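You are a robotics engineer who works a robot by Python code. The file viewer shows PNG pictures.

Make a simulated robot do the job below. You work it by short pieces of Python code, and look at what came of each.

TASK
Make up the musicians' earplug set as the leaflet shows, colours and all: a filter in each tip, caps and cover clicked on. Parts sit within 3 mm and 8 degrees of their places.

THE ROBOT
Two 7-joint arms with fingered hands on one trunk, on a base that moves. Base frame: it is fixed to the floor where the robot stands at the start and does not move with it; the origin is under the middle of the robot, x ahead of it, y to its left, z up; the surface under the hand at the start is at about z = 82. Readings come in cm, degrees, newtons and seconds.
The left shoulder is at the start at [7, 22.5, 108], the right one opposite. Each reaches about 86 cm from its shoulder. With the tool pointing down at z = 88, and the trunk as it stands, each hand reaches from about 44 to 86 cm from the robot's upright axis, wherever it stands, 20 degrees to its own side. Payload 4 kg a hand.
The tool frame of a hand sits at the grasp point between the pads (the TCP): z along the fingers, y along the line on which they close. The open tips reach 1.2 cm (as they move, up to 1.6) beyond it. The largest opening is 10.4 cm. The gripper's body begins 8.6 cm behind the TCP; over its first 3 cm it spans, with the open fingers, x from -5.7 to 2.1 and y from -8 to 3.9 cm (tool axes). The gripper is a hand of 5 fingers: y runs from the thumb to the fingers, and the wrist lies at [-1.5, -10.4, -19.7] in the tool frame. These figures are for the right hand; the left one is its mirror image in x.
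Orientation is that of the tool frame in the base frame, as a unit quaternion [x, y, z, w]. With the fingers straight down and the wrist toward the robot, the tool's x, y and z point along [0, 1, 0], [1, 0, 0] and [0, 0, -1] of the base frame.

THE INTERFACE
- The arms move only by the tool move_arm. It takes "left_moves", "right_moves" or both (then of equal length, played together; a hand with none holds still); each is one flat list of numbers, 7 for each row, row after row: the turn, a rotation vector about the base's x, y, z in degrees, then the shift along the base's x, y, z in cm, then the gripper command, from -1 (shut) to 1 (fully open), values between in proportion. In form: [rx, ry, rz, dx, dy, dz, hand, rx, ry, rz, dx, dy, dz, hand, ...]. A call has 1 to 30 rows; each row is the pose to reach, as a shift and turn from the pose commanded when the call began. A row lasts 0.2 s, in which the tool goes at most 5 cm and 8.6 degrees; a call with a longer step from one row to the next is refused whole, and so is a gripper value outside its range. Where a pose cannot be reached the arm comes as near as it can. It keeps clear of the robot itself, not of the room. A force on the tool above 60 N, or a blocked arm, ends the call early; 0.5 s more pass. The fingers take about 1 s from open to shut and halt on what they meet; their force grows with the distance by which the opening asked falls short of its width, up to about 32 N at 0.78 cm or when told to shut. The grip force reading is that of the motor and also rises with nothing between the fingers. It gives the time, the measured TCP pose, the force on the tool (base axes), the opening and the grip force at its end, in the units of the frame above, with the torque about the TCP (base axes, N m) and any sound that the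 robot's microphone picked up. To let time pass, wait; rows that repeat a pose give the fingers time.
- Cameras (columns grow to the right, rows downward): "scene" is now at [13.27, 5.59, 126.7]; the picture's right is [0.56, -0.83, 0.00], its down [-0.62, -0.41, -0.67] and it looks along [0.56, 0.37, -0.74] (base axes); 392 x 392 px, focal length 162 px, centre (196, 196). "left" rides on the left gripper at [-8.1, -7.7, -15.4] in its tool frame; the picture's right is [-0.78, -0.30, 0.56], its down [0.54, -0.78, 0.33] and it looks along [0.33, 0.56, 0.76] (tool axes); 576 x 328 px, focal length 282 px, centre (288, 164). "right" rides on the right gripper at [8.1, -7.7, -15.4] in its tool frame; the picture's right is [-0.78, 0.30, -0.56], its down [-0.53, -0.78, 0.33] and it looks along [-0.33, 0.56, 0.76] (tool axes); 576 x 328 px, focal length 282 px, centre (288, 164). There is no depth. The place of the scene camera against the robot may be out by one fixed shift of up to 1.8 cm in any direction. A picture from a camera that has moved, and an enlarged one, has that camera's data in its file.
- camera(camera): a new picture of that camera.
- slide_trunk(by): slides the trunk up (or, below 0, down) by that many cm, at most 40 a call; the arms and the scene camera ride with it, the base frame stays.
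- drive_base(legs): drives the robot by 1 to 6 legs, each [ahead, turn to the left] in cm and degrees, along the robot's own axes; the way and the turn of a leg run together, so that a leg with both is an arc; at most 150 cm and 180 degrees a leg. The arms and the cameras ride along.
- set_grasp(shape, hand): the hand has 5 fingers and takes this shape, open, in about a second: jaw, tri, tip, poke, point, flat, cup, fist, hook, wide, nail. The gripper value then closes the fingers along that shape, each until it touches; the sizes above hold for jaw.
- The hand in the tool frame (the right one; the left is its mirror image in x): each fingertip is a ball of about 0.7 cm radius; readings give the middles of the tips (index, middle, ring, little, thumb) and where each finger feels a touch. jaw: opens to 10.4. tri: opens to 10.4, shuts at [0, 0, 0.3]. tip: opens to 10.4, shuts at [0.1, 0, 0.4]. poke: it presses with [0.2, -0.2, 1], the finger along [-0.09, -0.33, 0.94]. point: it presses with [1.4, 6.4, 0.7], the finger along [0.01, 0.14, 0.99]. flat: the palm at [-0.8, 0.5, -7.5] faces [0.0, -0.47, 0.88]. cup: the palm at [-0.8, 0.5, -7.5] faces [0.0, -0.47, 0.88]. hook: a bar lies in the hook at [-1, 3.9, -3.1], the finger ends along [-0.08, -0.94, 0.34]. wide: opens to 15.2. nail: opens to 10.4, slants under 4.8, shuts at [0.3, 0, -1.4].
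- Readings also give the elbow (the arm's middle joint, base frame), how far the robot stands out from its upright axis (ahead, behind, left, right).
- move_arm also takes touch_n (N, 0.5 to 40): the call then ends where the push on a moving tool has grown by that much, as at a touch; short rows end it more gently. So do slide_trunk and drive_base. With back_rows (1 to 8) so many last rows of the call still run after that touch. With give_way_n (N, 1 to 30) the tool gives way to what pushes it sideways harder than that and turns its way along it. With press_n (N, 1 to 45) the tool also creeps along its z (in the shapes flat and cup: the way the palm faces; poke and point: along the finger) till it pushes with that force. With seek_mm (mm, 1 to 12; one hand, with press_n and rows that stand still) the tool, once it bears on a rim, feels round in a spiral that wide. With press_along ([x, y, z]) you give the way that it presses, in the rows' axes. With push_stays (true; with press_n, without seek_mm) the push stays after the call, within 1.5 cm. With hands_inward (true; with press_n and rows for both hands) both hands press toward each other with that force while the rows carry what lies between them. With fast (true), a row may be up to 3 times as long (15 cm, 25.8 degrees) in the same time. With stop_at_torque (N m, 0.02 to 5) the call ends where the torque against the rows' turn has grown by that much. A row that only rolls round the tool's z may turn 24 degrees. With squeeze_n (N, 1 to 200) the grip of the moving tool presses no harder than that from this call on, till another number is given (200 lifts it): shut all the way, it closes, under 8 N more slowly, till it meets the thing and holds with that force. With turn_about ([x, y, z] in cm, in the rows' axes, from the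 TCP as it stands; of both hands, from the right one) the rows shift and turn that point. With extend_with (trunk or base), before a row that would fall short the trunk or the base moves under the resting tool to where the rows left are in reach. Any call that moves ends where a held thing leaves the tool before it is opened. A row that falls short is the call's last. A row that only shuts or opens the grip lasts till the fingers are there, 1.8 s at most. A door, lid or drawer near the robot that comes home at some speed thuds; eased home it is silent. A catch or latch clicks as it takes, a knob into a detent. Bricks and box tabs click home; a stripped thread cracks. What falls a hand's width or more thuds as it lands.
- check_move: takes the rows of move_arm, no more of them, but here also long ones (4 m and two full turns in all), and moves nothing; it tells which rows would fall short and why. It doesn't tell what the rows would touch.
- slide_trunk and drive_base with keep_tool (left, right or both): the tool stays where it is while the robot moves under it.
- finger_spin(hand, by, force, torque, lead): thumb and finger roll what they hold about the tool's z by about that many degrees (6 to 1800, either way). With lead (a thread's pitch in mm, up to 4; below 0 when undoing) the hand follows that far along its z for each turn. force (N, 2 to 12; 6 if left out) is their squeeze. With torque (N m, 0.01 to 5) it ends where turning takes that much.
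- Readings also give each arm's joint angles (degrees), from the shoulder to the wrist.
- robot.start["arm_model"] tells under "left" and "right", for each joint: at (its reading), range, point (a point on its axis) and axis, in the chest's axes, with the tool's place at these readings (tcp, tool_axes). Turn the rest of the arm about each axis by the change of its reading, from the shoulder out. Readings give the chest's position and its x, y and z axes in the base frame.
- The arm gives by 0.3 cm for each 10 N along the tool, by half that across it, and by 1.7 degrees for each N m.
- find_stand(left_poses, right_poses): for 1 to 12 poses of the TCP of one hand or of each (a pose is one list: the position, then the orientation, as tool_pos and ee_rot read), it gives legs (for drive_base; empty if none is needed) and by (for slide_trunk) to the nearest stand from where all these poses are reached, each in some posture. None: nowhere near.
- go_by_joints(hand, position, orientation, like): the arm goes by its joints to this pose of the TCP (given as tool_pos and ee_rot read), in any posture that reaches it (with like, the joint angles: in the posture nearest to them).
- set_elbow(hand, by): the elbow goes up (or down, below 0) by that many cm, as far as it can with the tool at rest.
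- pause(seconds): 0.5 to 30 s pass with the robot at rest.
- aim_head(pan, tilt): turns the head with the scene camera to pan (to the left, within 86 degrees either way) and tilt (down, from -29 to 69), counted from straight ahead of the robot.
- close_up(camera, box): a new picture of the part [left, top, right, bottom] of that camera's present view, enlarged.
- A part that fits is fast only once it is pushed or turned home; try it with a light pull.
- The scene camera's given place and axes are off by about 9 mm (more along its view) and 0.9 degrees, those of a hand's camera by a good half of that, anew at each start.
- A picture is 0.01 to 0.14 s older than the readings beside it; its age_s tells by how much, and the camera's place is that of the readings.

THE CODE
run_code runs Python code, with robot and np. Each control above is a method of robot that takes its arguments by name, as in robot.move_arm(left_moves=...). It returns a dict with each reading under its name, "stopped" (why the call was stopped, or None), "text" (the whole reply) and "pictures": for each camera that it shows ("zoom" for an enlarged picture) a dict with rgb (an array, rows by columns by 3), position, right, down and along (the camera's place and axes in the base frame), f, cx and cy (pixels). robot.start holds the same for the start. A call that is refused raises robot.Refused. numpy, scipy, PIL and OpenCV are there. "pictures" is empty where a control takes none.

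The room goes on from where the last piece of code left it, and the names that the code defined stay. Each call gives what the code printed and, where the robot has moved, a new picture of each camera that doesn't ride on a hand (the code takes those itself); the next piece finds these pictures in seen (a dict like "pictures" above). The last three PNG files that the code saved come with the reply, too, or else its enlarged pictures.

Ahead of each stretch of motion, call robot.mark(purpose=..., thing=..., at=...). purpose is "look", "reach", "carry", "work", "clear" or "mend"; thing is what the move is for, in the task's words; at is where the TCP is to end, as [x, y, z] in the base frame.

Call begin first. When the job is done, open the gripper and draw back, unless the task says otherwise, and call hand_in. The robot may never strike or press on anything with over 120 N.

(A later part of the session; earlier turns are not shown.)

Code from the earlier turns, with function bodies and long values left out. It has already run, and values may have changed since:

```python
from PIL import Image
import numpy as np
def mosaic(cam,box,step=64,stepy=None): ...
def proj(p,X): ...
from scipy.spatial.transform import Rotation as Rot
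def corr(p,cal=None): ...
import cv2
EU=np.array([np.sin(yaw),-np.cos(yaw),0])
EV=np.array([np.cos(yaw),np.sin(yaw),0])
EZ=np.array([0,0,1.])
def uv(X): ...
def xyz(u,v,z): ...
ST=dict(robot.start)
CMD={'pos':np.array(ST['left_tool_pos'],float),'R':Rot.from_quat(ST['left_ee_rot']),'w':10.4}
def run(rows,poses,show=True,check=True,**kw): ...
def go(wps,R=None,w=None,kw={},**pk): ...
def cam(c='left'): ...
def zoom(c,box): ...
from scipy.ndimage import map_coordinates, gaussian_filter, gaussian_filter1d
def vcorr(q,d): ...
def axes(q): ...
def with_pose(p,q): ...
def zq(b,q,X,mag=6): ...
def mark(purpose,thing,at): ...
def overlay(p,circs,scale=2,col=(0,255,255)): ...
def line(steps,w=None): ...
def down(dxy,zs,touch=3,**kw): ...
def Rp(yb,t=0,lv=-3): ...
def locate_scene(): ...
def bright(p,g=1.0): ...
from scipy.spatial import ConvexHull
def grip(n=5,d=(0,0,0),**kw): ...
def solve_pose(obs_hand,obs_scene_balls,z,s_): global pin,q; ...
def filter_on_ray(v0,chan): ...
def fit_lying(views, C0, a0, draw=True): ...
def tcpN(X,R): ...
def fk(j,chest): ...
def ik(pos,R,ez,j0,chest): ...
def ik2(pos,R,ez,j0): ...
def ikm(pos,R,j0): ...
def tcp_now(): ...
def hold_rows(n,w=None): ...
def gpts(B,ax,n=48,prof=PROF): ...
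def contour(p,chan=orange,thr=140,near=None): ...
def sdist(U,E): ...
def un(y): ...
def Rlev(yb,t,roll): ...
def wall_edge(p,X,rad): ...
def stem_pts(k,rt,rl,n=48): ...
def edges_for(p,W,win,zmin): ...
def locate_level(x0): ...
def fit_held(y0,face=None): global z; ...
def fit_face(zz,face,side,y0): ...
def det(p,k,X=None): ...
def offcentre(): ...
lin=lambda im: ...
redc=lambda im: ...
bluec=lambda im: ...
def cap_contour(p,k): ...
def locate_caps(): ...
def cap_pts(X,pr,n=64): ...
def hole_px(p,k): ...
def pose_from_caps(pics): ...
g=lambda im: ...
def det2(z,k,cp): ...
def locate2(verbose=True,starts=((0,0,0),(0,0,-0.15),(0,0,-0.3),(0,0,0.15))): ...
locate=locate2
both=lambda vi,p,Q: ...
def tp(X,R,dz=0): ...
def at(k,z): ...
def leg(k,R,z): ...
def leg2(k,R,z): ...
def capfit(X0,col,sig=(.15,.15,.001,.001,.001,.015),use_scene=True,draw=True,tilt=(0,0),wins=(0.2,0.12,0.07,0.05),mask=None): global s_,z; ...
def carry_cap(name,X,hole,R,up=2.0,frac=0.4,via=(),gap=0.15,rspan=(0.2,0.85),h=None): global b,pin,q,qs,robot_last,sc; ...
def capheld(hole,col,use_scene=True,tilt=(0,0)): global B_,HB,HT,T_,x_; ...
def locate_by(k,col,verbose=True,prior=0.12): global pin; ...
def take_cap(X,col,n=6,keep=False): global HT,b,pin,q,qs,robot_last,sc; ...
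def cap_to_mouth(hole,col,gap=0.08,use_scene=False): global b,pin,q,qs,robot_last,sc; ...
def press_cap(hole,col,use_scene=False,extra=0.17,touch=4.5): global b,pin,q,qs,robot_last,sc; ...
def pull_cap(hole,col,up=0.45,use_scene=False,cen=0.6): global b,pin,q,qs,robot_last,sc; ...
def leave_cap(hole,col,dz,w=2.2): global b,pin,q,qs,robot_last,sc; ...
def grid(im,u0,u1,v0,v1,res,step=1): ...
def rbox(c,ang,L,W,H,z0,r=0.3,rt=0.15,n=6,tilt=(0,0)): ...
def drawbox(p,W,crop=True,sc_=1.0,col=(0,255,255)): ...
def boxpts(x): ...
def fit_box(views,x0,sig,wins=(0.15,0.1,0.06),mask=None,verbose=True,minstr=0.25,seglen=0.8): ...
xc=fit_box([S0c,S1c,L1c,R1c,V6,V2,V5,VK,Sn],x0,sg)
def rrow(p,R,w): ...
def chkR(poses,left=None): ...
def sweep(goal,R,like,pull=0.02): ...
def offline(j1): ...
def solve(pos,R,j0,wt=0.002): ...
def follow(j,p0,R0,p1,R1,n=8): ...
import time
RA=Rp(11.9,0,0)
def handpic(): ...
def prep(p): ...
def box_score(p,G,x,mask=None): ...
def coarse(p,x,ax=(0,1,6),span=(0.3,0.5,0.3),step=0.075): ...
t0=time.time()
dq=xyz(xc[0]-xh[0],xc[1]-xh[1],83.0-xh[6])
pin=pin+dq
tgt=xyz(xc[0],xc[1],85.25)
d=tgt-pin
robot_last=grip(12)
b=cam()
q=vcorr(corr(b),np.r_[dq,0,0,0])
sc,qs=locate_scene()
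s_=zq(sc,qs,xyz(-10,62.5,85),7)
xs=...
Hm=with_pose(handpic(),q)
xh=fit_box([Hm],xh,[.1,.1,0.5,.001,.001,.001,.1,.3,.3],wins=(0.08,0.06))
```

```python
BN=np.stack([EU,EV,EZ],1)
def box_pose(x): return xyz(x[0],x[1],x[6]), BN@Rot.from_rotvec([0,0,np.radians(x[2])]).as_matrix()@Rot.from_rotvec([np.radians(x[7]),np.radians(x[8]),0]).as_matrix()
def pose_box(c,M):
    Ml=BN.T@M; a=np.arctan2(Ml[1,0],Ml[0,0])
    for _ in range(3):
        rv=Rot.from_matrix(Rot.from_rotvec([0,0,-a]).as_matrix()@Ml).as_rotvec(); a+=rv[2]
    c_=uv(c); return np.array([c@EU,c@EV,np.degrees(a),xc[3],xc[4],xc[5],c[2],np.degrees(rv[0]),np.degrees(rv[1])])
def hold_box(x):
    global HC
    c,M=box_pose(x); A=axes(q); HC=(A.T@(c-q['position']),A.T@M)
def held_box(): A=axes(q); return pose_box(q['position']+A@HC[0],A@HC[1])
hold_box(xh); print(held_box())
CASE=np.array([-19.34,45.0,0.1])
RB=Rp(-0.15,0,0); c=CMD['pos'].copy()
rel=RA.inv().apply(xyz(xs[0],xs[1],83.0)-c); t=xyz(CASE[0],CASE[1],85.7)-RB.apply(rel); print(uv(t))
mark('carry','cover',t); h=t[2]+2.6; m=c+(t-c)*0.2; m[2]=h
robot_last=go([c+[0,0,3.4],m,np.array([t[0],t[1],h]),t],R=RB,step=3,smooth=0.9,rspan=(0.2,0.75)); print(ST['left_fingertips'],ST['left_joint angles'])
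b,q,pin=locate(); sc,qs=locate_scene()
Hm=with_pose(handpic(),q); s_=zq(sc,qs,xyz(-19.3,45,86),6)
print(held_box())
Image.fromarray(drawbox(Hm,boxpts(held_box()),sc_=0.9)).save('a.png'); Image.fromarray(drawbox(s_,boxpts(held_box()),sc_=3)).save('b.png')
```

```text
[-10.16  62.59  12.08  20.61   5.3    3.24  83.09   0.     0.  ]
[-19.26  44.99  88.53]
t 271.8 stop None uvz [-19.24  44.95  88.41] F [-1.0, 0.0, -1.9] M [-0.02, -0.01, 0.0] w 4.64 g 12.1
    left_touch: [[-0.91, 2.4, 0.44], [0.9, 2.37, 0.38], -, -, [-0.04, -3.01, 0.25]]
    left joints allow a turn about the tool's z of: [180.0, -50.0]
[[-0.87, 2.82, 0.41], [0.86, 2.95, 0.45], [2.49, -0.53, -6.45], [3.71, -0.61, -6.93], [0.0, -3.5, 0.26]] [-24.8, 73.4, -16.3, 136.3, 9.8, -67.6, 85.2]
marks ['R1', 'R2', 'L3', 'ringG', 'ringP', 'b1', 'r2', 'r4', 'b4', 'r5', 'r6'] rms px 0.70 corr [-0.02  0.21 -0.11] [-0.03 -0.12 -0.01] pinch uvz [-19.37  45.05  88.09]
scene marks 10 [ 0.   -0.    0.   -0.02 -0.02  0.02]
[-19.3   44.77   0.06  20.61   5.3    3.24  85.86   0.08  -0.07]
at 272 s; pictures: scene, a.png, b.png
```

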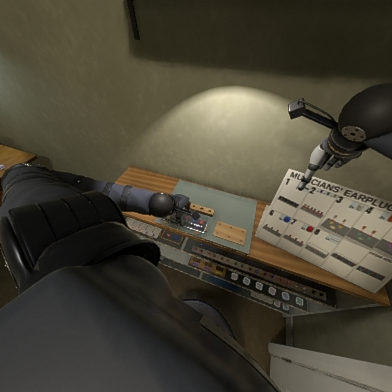

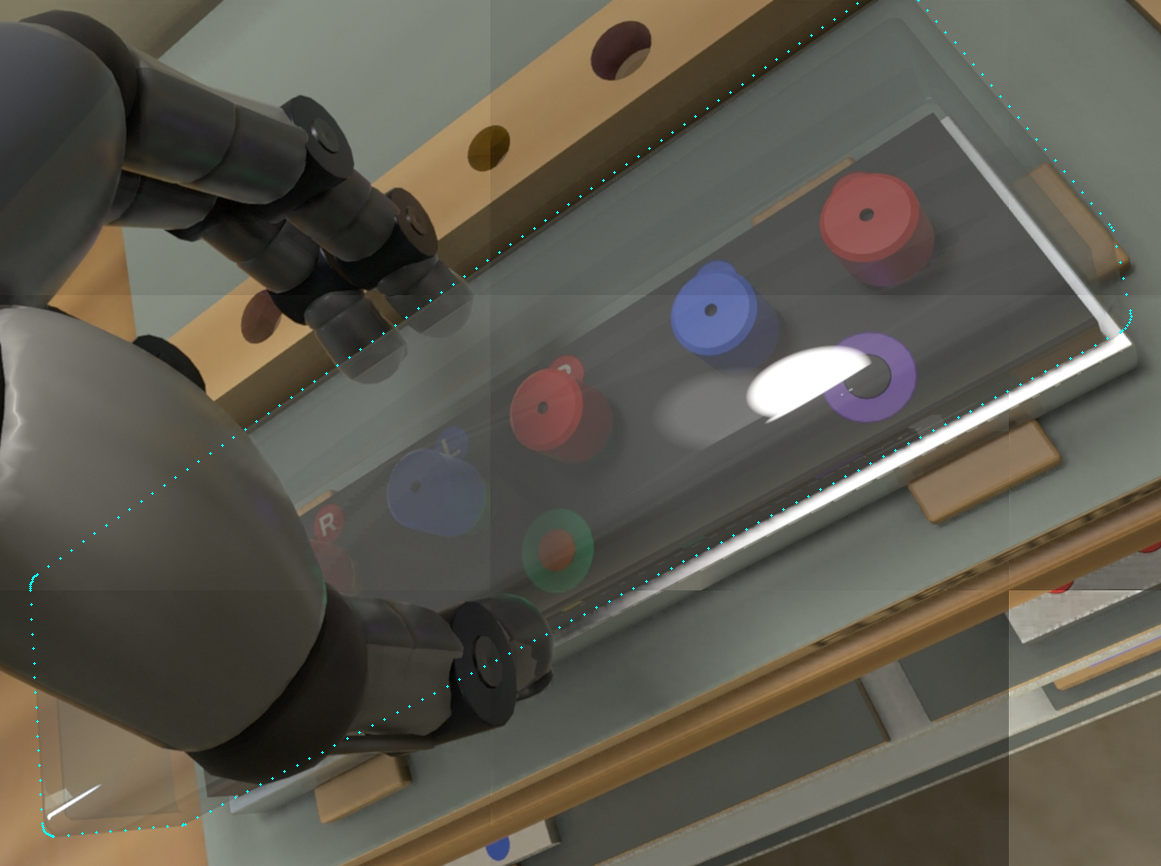

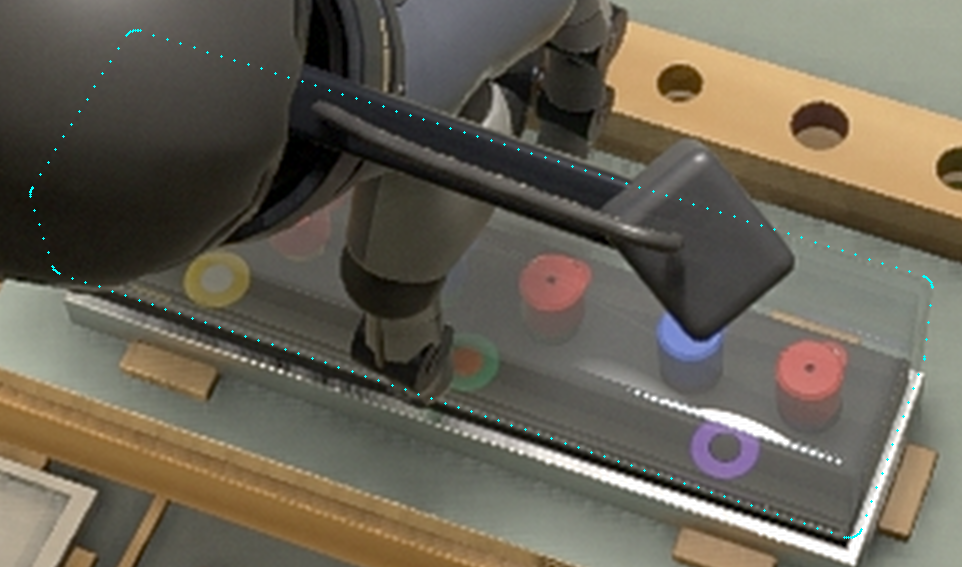

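```python
xb=held_box()
x1=fit_box([Hm],xb,[.05,.05,0.3,.001,.001,.001,.05,.2,.2],wins=(0.06,0.05))
x2=fit_box([Hm,s_],xb,[.05,.05,0.3,.001,.001,.001,.05,.2,.2],wins=(0.06,0.05))
def outline(p,x,extra=(),sc_=2):
    im=overlay(bright(p),[],scale=sc_); c,M=box_pose(x)
    def rect(c,M,L,W,col):
        cs=[c+M@[sx*L/2,sy*W/2,0] for sx,sy in((1,1),(-1,1),(-1,-1),(1,-1),(1,1))]
        for a,e in zip(cs[:-1],cs[1:]):
            for t in np.linspace(0,1,int(np.linalg.norm(a-e)/0.15)):
                u,v=proj(p,a+(e-a)*t)*sc_
                if abs(u)<1e4 and abs(v)<1e4: cv2.circle(im,(int(u),int(v)),1,col,-1)
    rect(c,M,x[3],x[4],(0,255,255))
    c0,M0=box_pose(np.r_[CASE,0,0,0,85.15,0,0]); rect(c0,M0,19.92,4.78,(255,255,0))
    rect(c0-[0,0,0.9],M0,20.5,5.35,(255,0,255))
    return im
zr=zq(b,q,xyz(-10.3,44.2,85.3),5); zl=zq(b,q,xyz(-27.5,42.6,85.3),6)
Image.fromarray(outline(zr,xb)).save('a.png'); Image.fromarray(outline(zl,xb)).save('b.png')
Image.fromarray(outline(zq(sc,qs,xyz(-11.5,44.5,85.3),16),xb)).save('c.png')
```

```text
box [-19.328, 44.758, 0.037, 20.61, 5.299, 3.235, 85.838, 0.089, -0.064] [(64, 64, 0.004)]
box [-19.334, 44.752, -0.025, 20.61, 5.299, 3.235, 85.834, 0.097, -0.041] [(64, 64, 0.009), (66, 64, -0.013)]
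at 272 s; pictures: a.png, b.png, c.png
```

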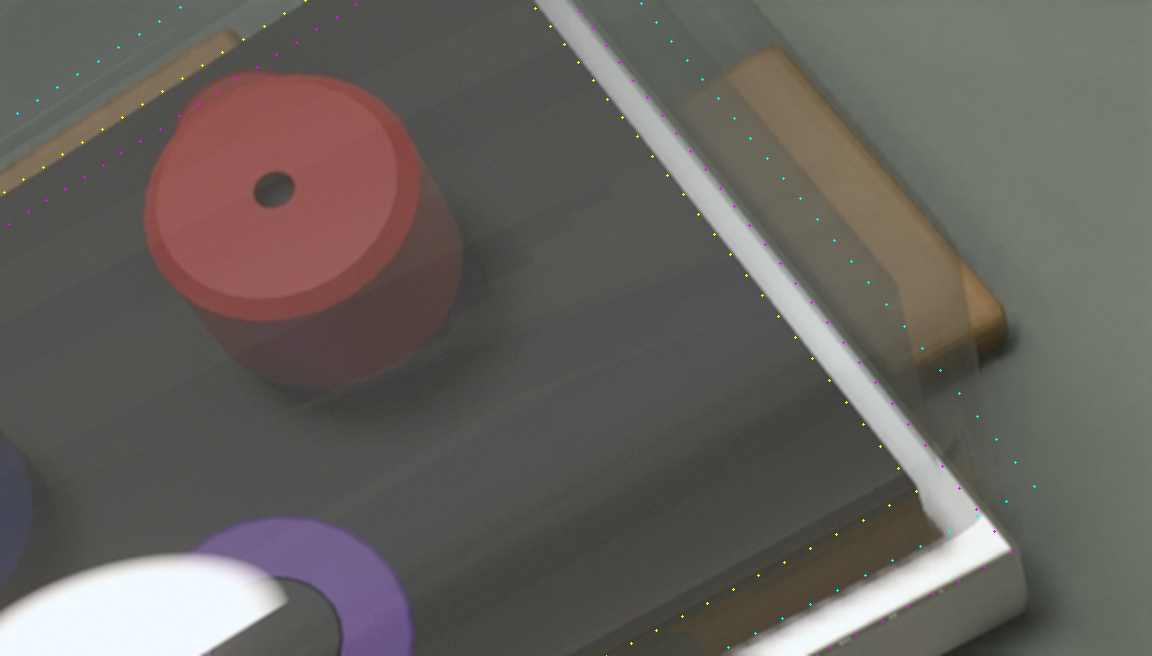

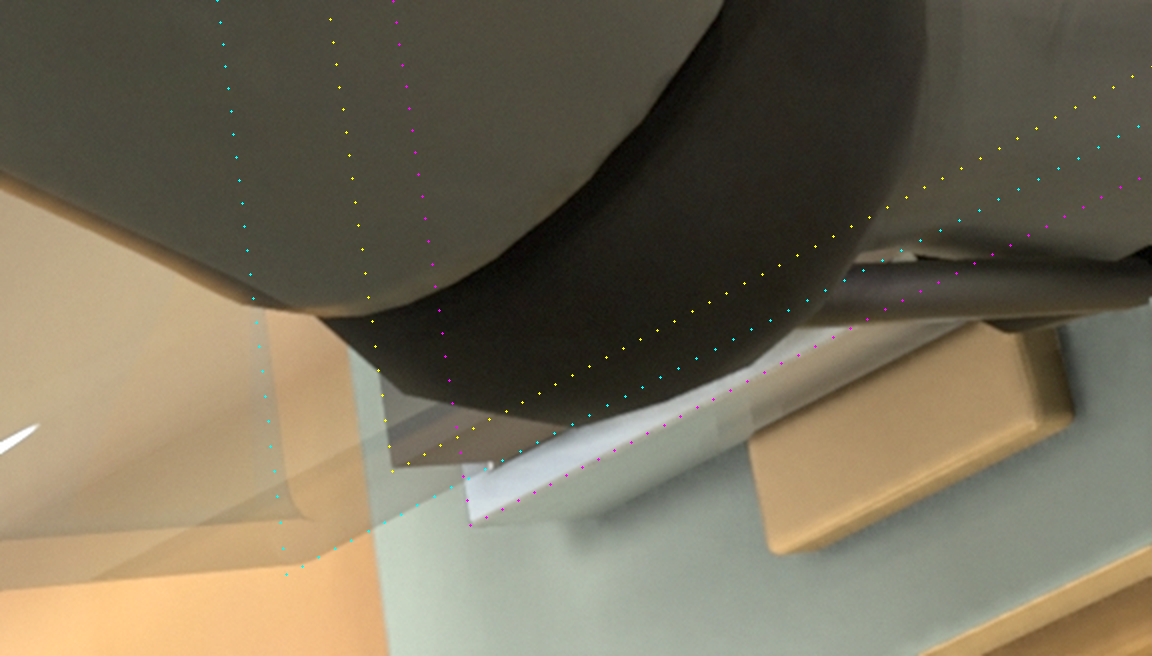

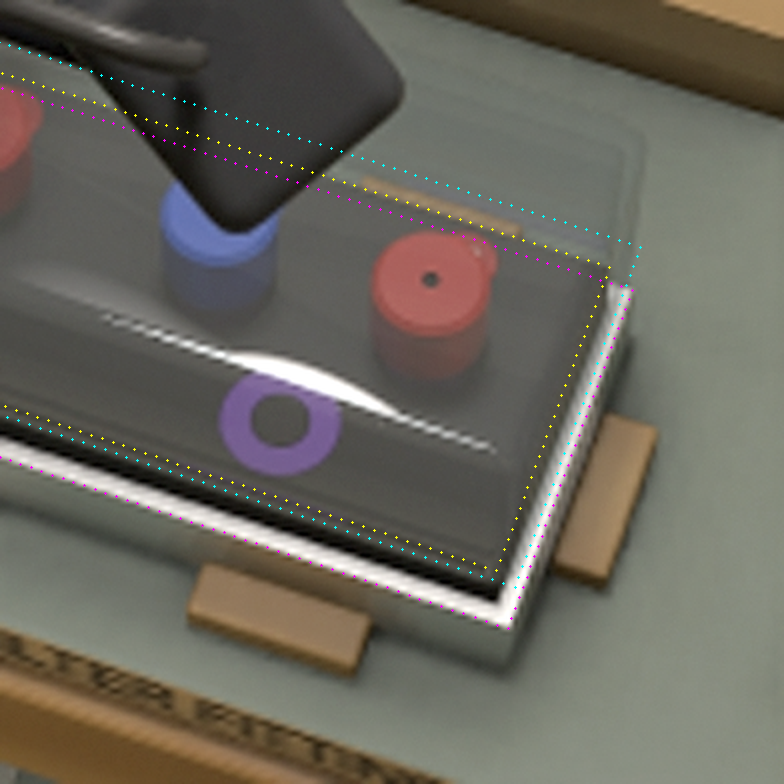

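```python
xb=(xb+x1)/2; hold_box(xb)
d=xyz(CASE[0]-xb[0],CASE[1]-xb[1],85.3-xb[6]); print(uv(d))
mark('carry','cover',CMD['pos']+d)
robot_last=run(*line([d*[0.9,0.9,0.45],d]),touch_n=4)
def look_cover():
    global b,q,pin,sc,qs,Hm,s_,xb
    b,q,pin=locate(); sc,qs=locate_scene()
    Hm=with_pose(handpic(),q); s_=zq(sc,qs,xyz(-19.3,45,86),6)
    xp=held_box(); print('held',np.round(xp,3))
    xb=fit_box([Hm],xp,[.08,.08,0.4,.001,.001,.001,.08,.5,.5],wins=(0.08,0.06,0.05))
    Image.fromarray(outline(zq(b,q,xyz(-10.3,44.2,85.0),5),xb)).save('a.png'); Image.fromarray(outline(zq(b,q,xyz(-27.5,42.6,85.0),6),xb)).save('b.png')
    Image.fromarray(drawbox(Hm,boxpts(xb),sc_=0.9)).save('c.png')
look_cover()
```

```text
[-0.02  0.24 -0.55]
t 272.7 stop None uvz [-19.29  45.34  88.01] F [0.4, 0.9, -1.5] M [-0.04, -0.01, 0.03] w 4.64 g 12.2
    left_touch: [[-0.82, 2.41, 0.41], [0.85, 2.4, 0.38], -, -, [-0.12, -3.01, 0.3]]
    left joints allow a turn about the tool's z of: [170.0, -50.0]
marks ['R1', 'R2', 'L3', 'ringG', 'ringP', 'b1', 'r2', 'r4', 'b4', 'r5', 'r6'] rms px 0.36 corr [-0.01  0.31 -0.07] [-0.03 -0.1   0.09] pinch uvz [-19.42  45.33  87.59]
scene marks 11 [ 0.   -0.01  0.01 -0.01 -0.02  0.  ]
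held [-19.37  45.05   0.03  20.61   5.3    3.23  85.34   0.1   -0.04]
box [-19.385, 45.032, 0.041, 20.61, 5.299, 3.235, 85.333, 0.151, 0.085] [(64, 64, 0.0)]
at 273 s; pictures: scene, a.png, b.png, c.png
```

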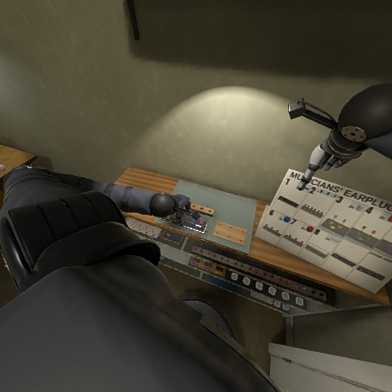

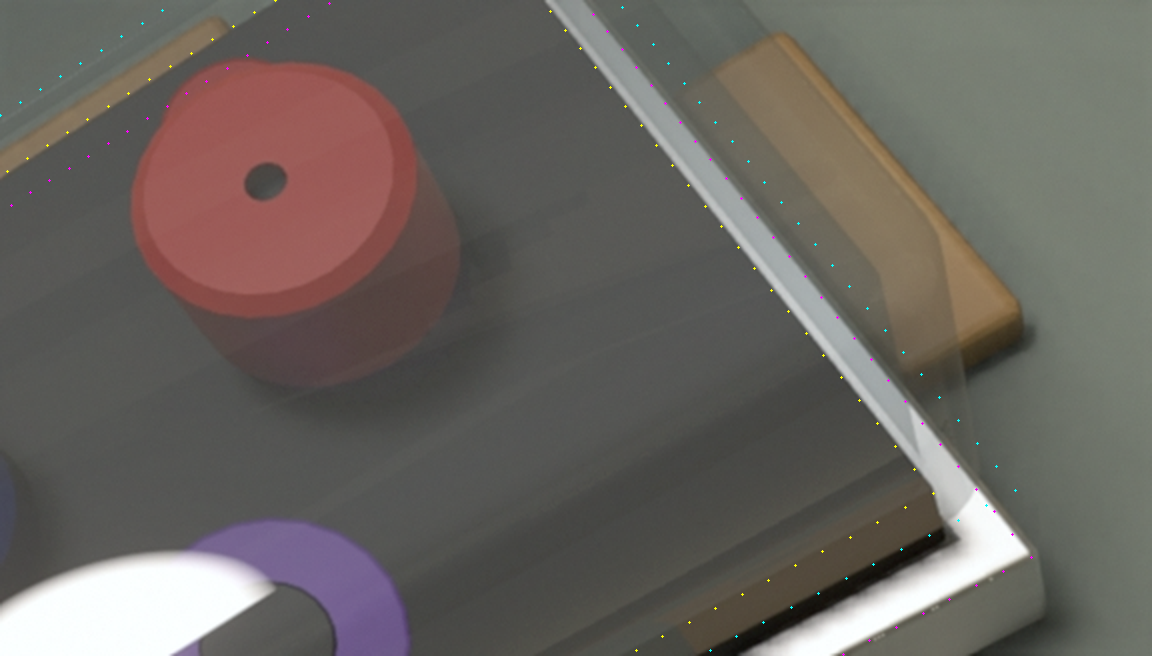

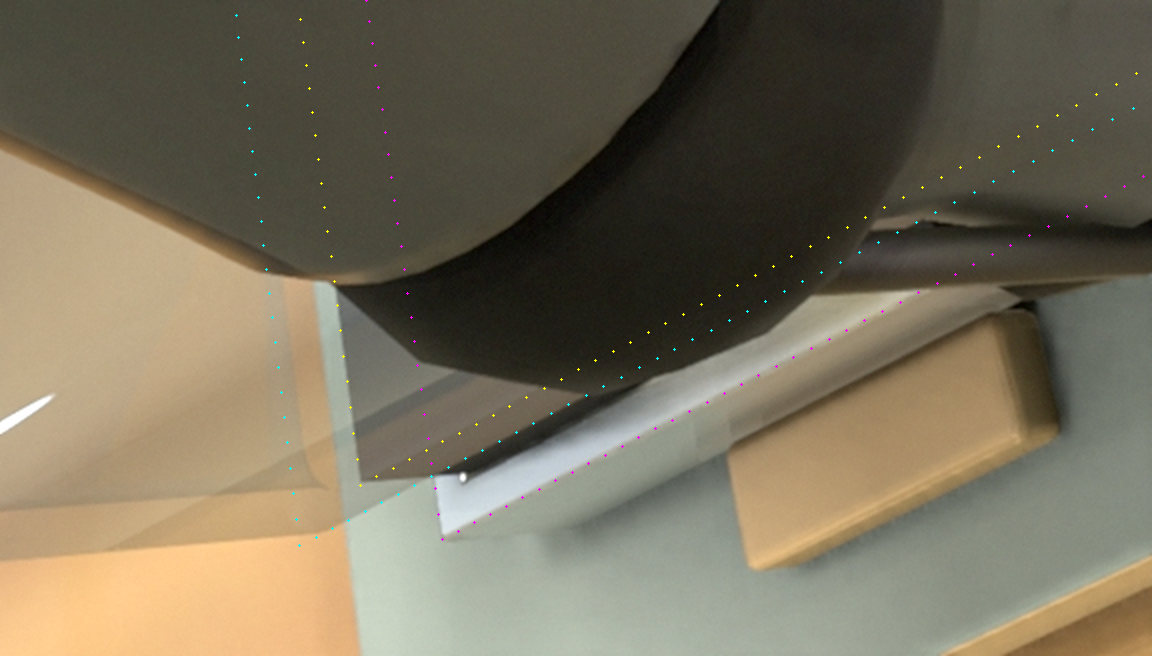

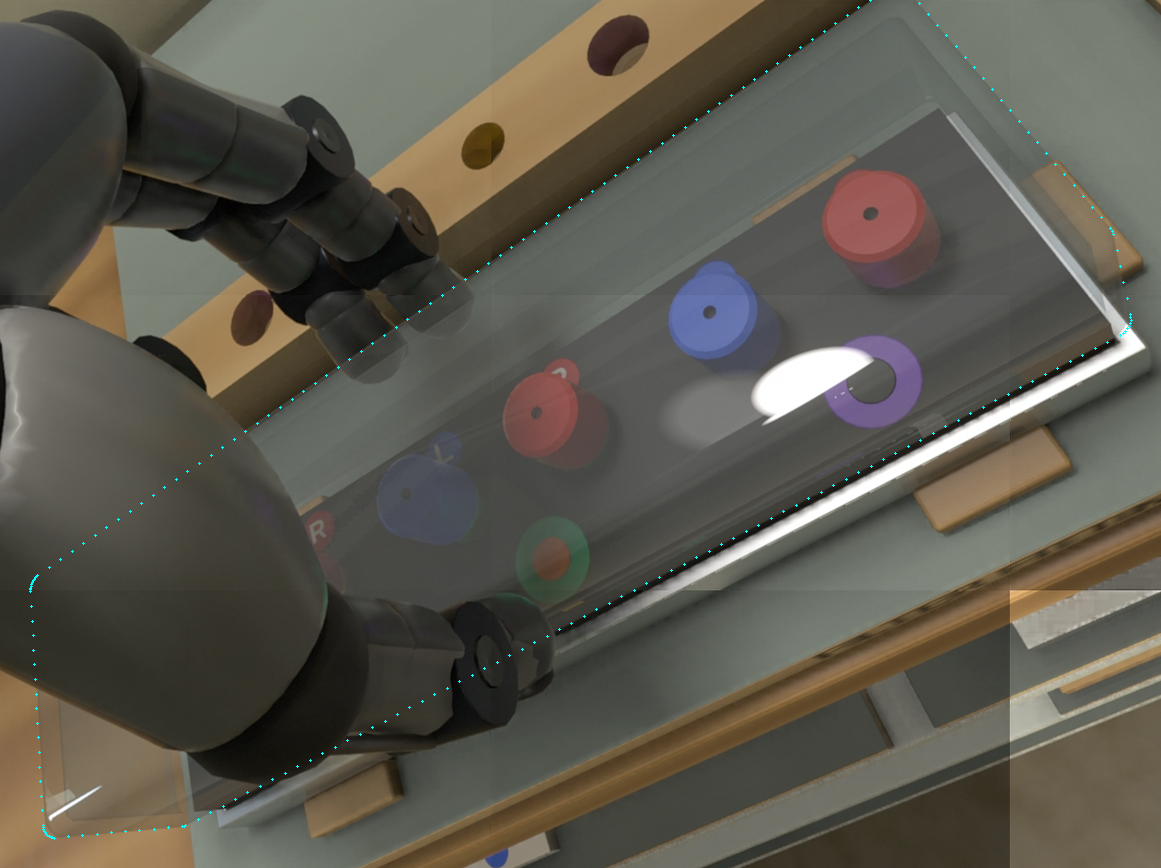

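```python
hold_box(xb)
e=xyz(CASE[0]-xb[0],CASE[1]-xb[1],0)
mark('carry','cover',CMD['pos']+e+[0,0,-1.1])
robot_last=down(e*0.8,[0.1,0.25,0.45,0.68,0.88,1.04,1.16],touch=3.5)
look_cover()
```

```text
t 274.8 stop stopped in row 7 (left hand): the force on the tool changed by as much as was asked; the commanded pose now lies on the row's line, as far along as the tool got uvz [-19.21  45.16  87.03] F [-0.4, -1.1, 0.5] M [0.02, 0.02, 0.05] w 4.68 g 11.8
    left_touch: [[-0.93, 2.38, 0.42], [0.82, 2.4, 0.44], -, -, [-0.05, -2.96, 0.33]]
    left joints allow a turn about the tool's z of: [140.0, -50.0]
    stopped in row 7 (left hand): the force on the tool changed by as much as was asked; the commanded pose now lies on the row's line, as far along as the tool got
moved uvz [ 0.08 -0.17 -0.98]
ix [-0.87, 2.82, 0.41] th [0.0, -3.5, 0.26]
marks ['R2', 'L3', 'ringG', 'ringP', 'b1', 'r2', 'r4', 'b4', 'r5', 'r6'] rms px 1.25 corr [-0.02  0.03 -0.15] [-0.11 -0.33  0.05] pinch uvz [-19.4   45.29  86.63]
scene marks 10 [-0.01 -0.01  0.01 -0.02 -0.02  0.01]
held [-19.36  45.01   0.03  20.61   5.3    3.23  84.37   0.5   -0.01]
box [-19.32, 45.007, -0.136, 20.61, 5.299, 3.235, 84.396, 0.47, -0.311] [(62, 60, -0.011)]
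at 275 s; pictures: scene, a.png, b.png, c.png
```

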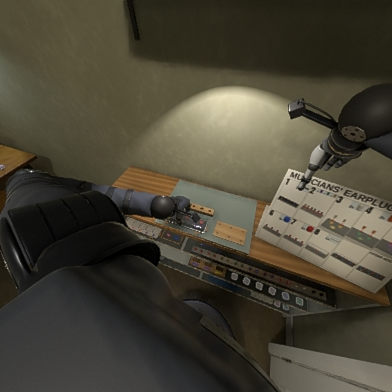

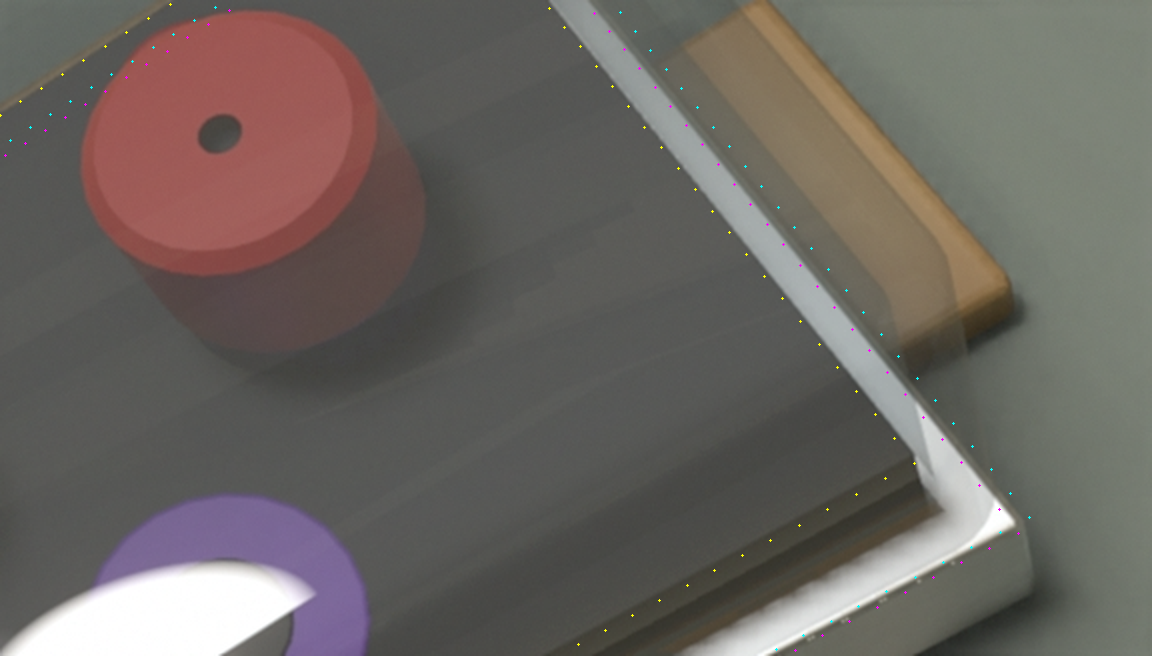

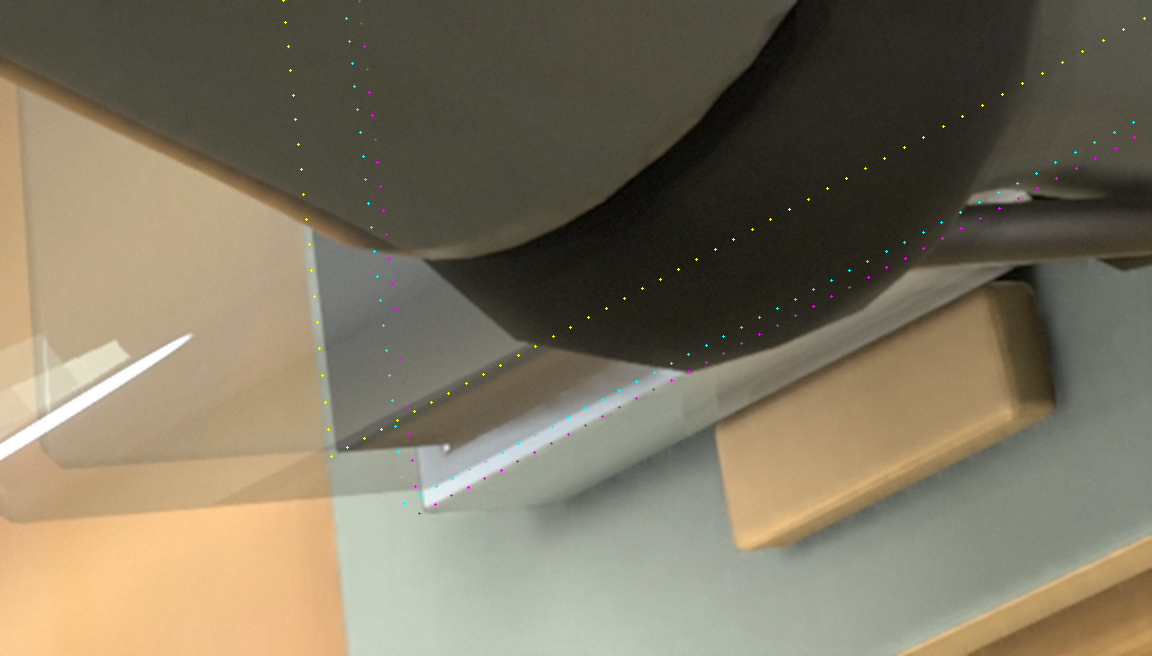

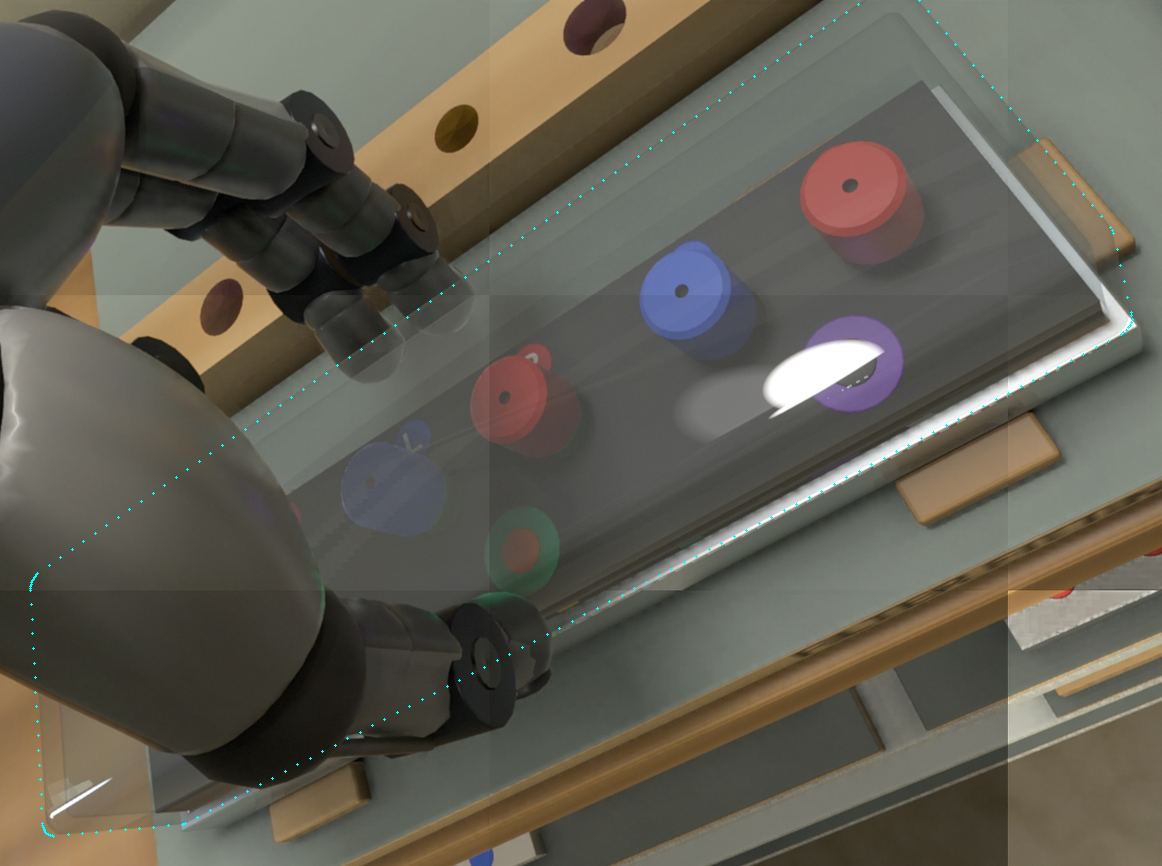

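```python
mark('work','cover',CMD['pos']+[0,0,-0.45])
robot_last=down((0,0),[0.12,0.24,0.36,0.46],touch=12)
look_cover()
```

```text
t 275.9 stop None uvz [-19.29  45.31  86.9 ] F [-0.9, 1.0, 6.9] M [-0.02, 0.05, 0.02] w 4.72 g 12.2
    left_touch: [[-0.96, 2.43, 0.45], [0.98, 2.44, 0.36], -, -, [0.0, -3.04, 0.32]]
    left joints allow a turn about the tool's z of: [140.0, -90.0]
moved uvz [-0.08  0.15 -0.13]
ix [-0.87, 2.82, 0.41] th [0.0, -3.5, 0.26]
marks ['L3', 'ringG', 'ringP', 'b1', 'r2', 'r4', 'b4', 'r5', 'r6'] rms px 1.31 corr [ 0.06  0.03 -0.18] [-0.08 -0.3   0.09] pinch uvz [-19.37  45.33  86.54]
scene marks 10 [-0.   -0.01  0.01 -0.02 -0.02  0.01]
held [-19.32  45.05   0.02  20.61   5.3    3.23  84.28   0.58  -0.03]
box [-19.306, 45.04, -0.064, 20.61, 5.299, 3.235, 84.338, 0.569, -0.235] [(64, 64, -0.015)]
at 276 s; pictures: scene, a.png, b.png, c.png
```

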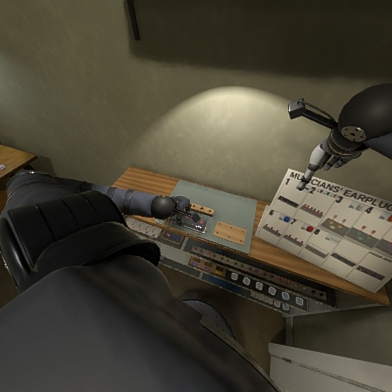

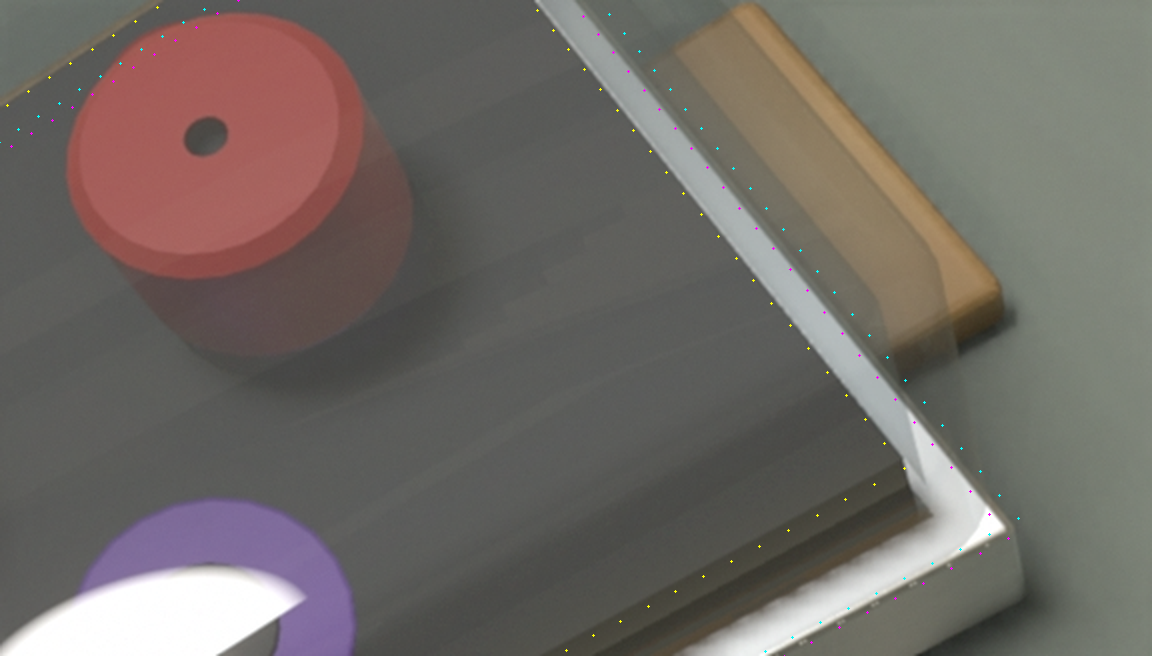

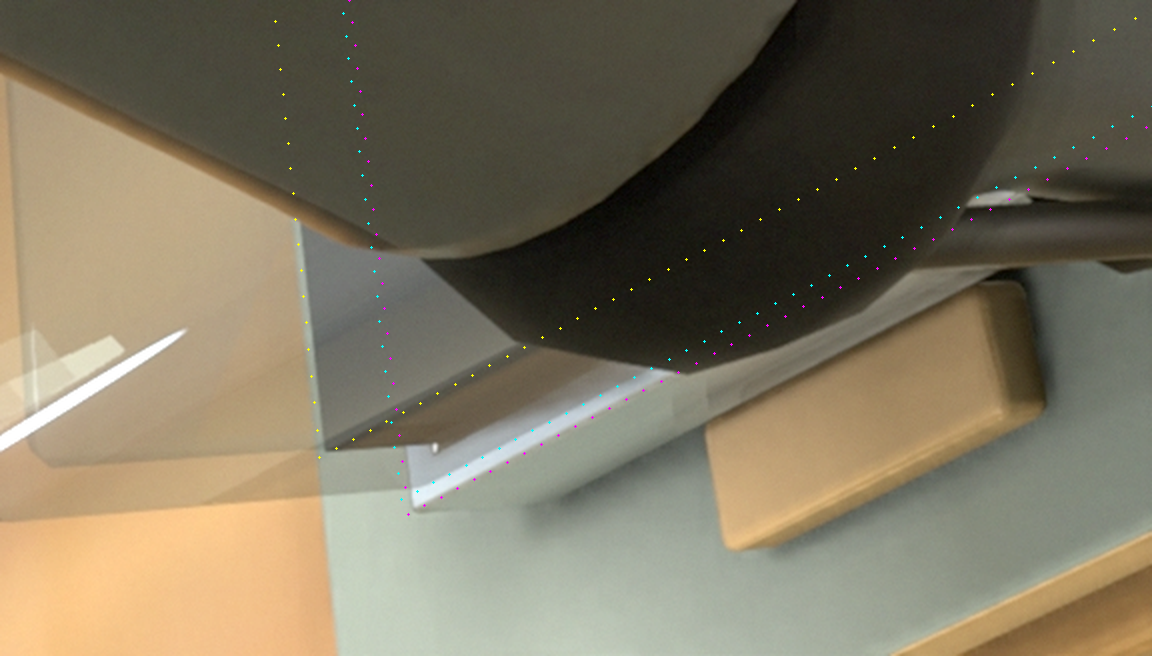

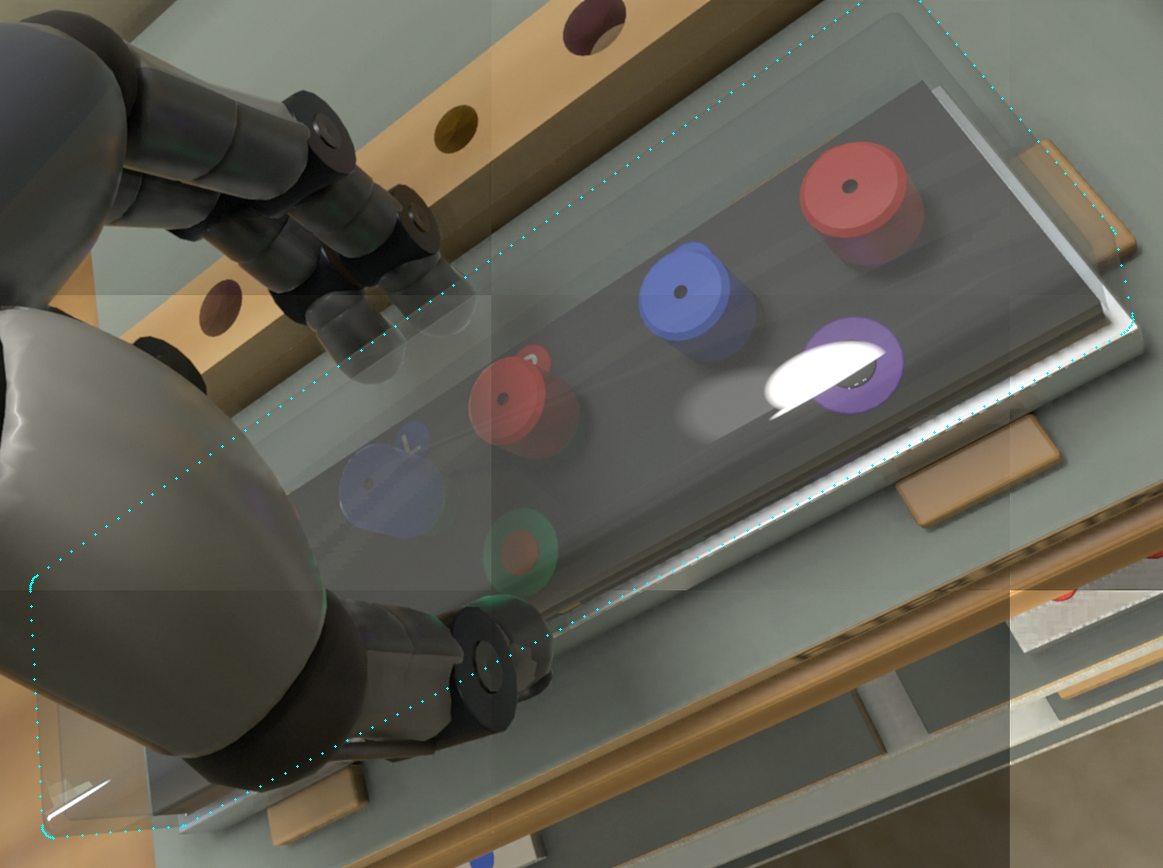

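```python
mark('work','cover',CMD['pos']+[0,0,-0.4])
robot_last=down((0,0),[0.1,0.2,0.3,0.4],touch=12,squeeze_n=18)
look_cover()
```

```text
t 277.0 stop None uvz [-19.18  45.3   86.91] F [-3.6, 2.7, 15.9] M [-0.01, 0.17, 0.03] w 4.63 g 18.3
    left_touch: [[-0.91, 2.39, 0.35], [0.83, 2.44, 0.42], -, -, [0.03, -2.99, 0.3]]
    left joints allow a turn about the tool's z of: [130.0, -90.0]
moved uvz [ 0.11 -0.01  0.01]
ix [-0.89, 2.76, 0.4] th [0.0, -3.5, 0.26]
marks ['R2', 'L3', 'ringG', 'ringP', 'b1', 'r2', 'r4', 'b4', 'r5', 'r6'] rms px 1.41 corr [ 0.01  0.06 -0.1 ] [-0.11 -0.35 -0.01] pinch uvz [-19.32  45.35  86.45]
scene marks 10 [-0.01 -0.01  0.01 -0.01 -0.01  0.01]
held [-19.27  45.08  -0.09  20.61   5.3    3.23  84.19   0.79  -0.06]
box [-19.286, 45.038, -0.063, 20.61, 5.299, 3.235, 84.27, 0.707, -0.166] [(61, 59, -0.015)]
at 277 s; pictures: scene, a.png, b.png, c.png
```

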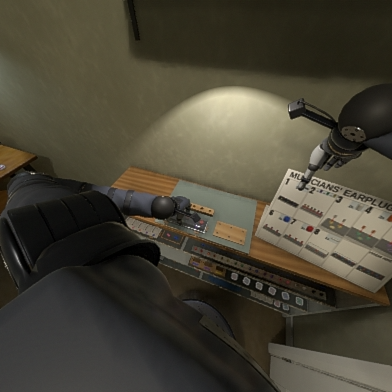

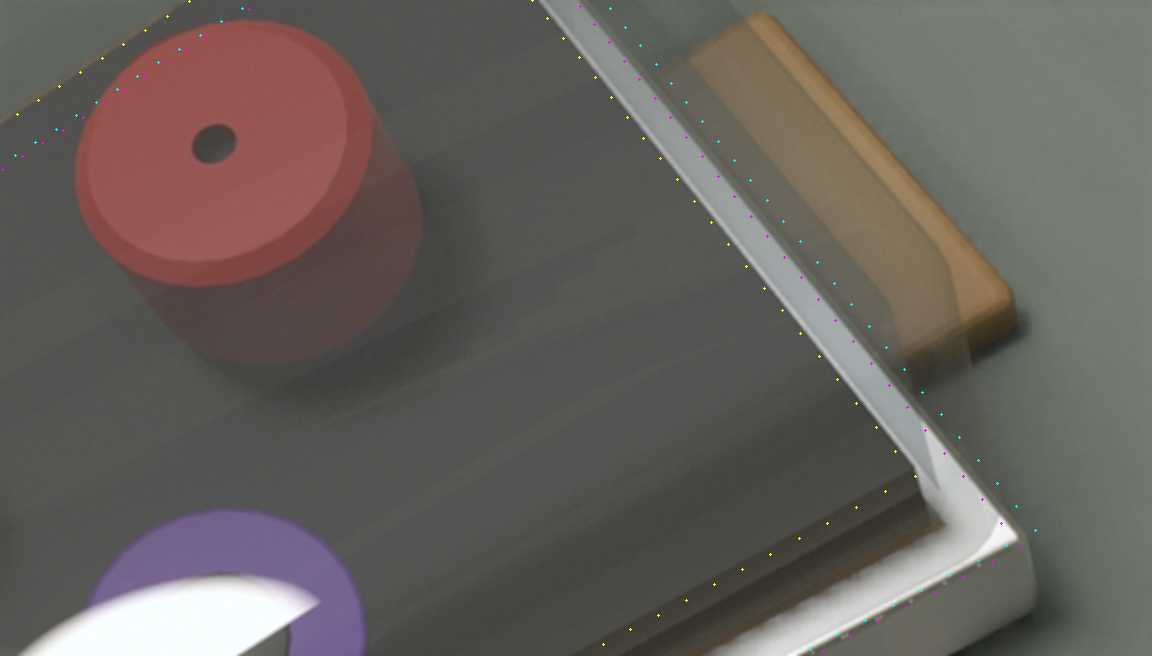

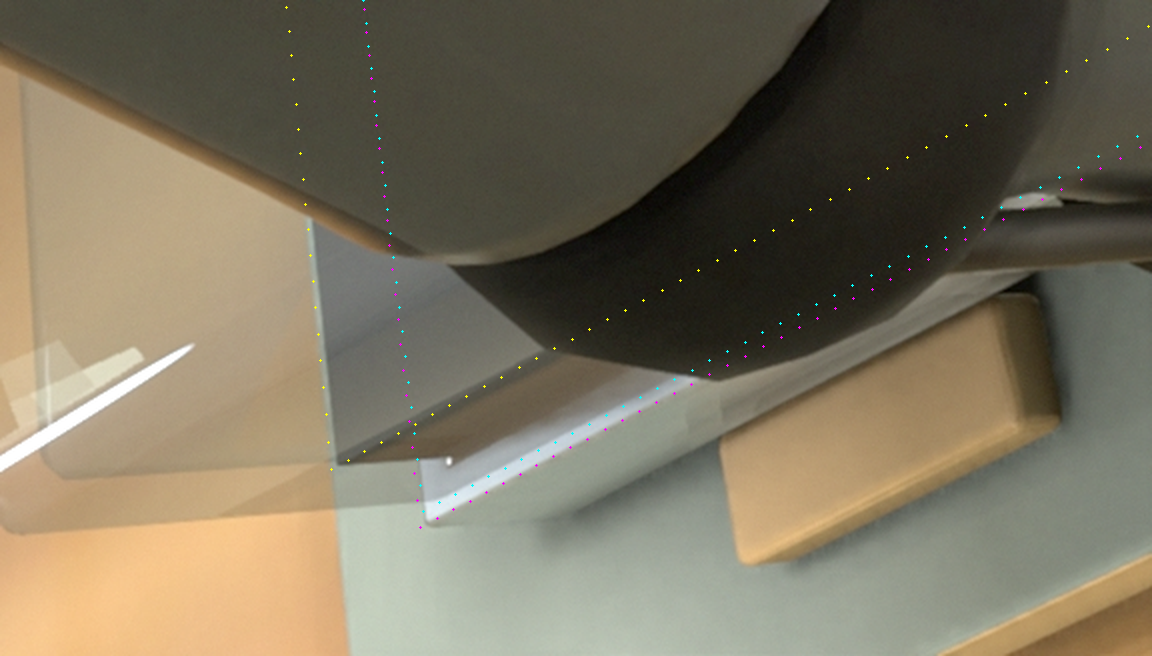

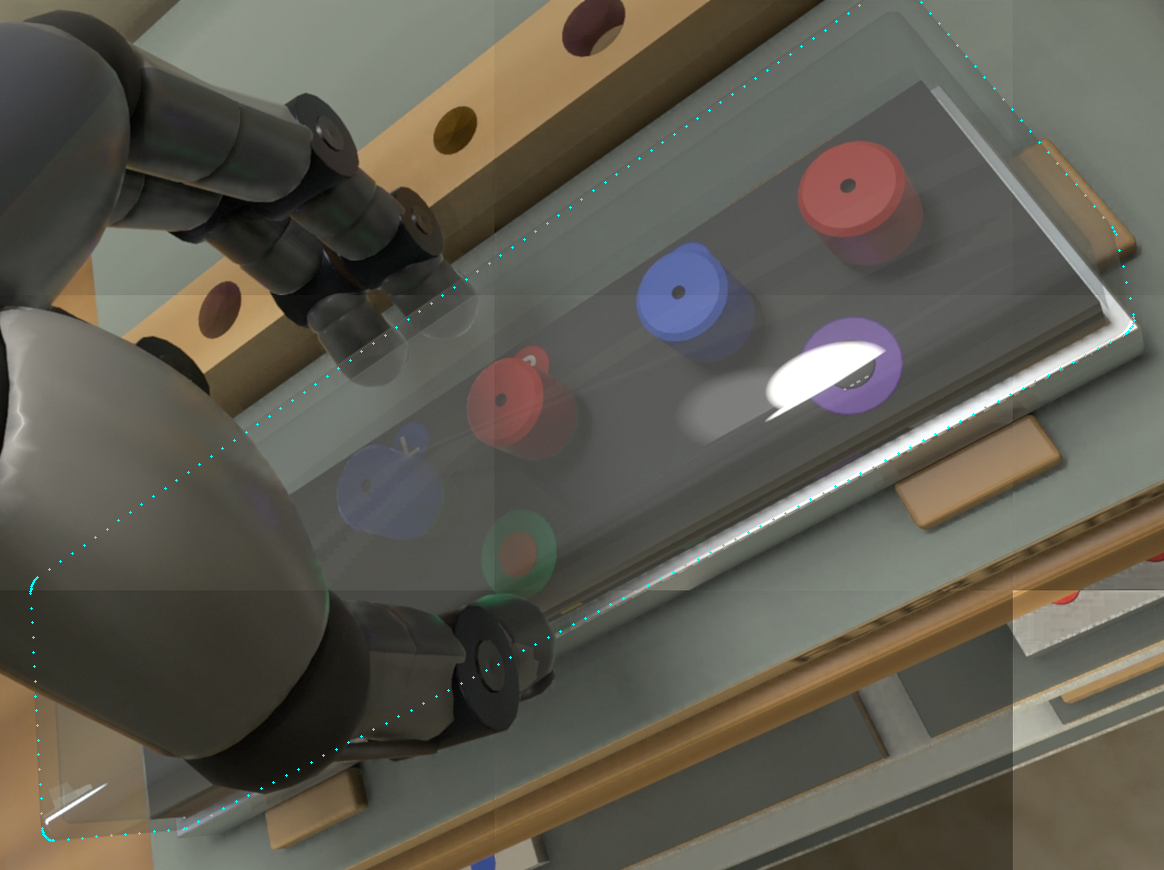

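```python
br=cam('right'); Image.fromarray(overlay(bright(br),[])).save('a.png')
z8=zoom('scene',[318,225,392,299]); Image.fromarray(overlay(bright(z8),[])).save('b.png')
Image.fromarray(np.hstack([outline(zq(sc,qs,xyz(-27.5,43.5,84.8),18),xb),outline(zq(sc,qs,xyz(-11,44,84.8),18),xb)])).save('c.png')
```

```text
at 277 s; pictures: a.png, b.png, c.png
```

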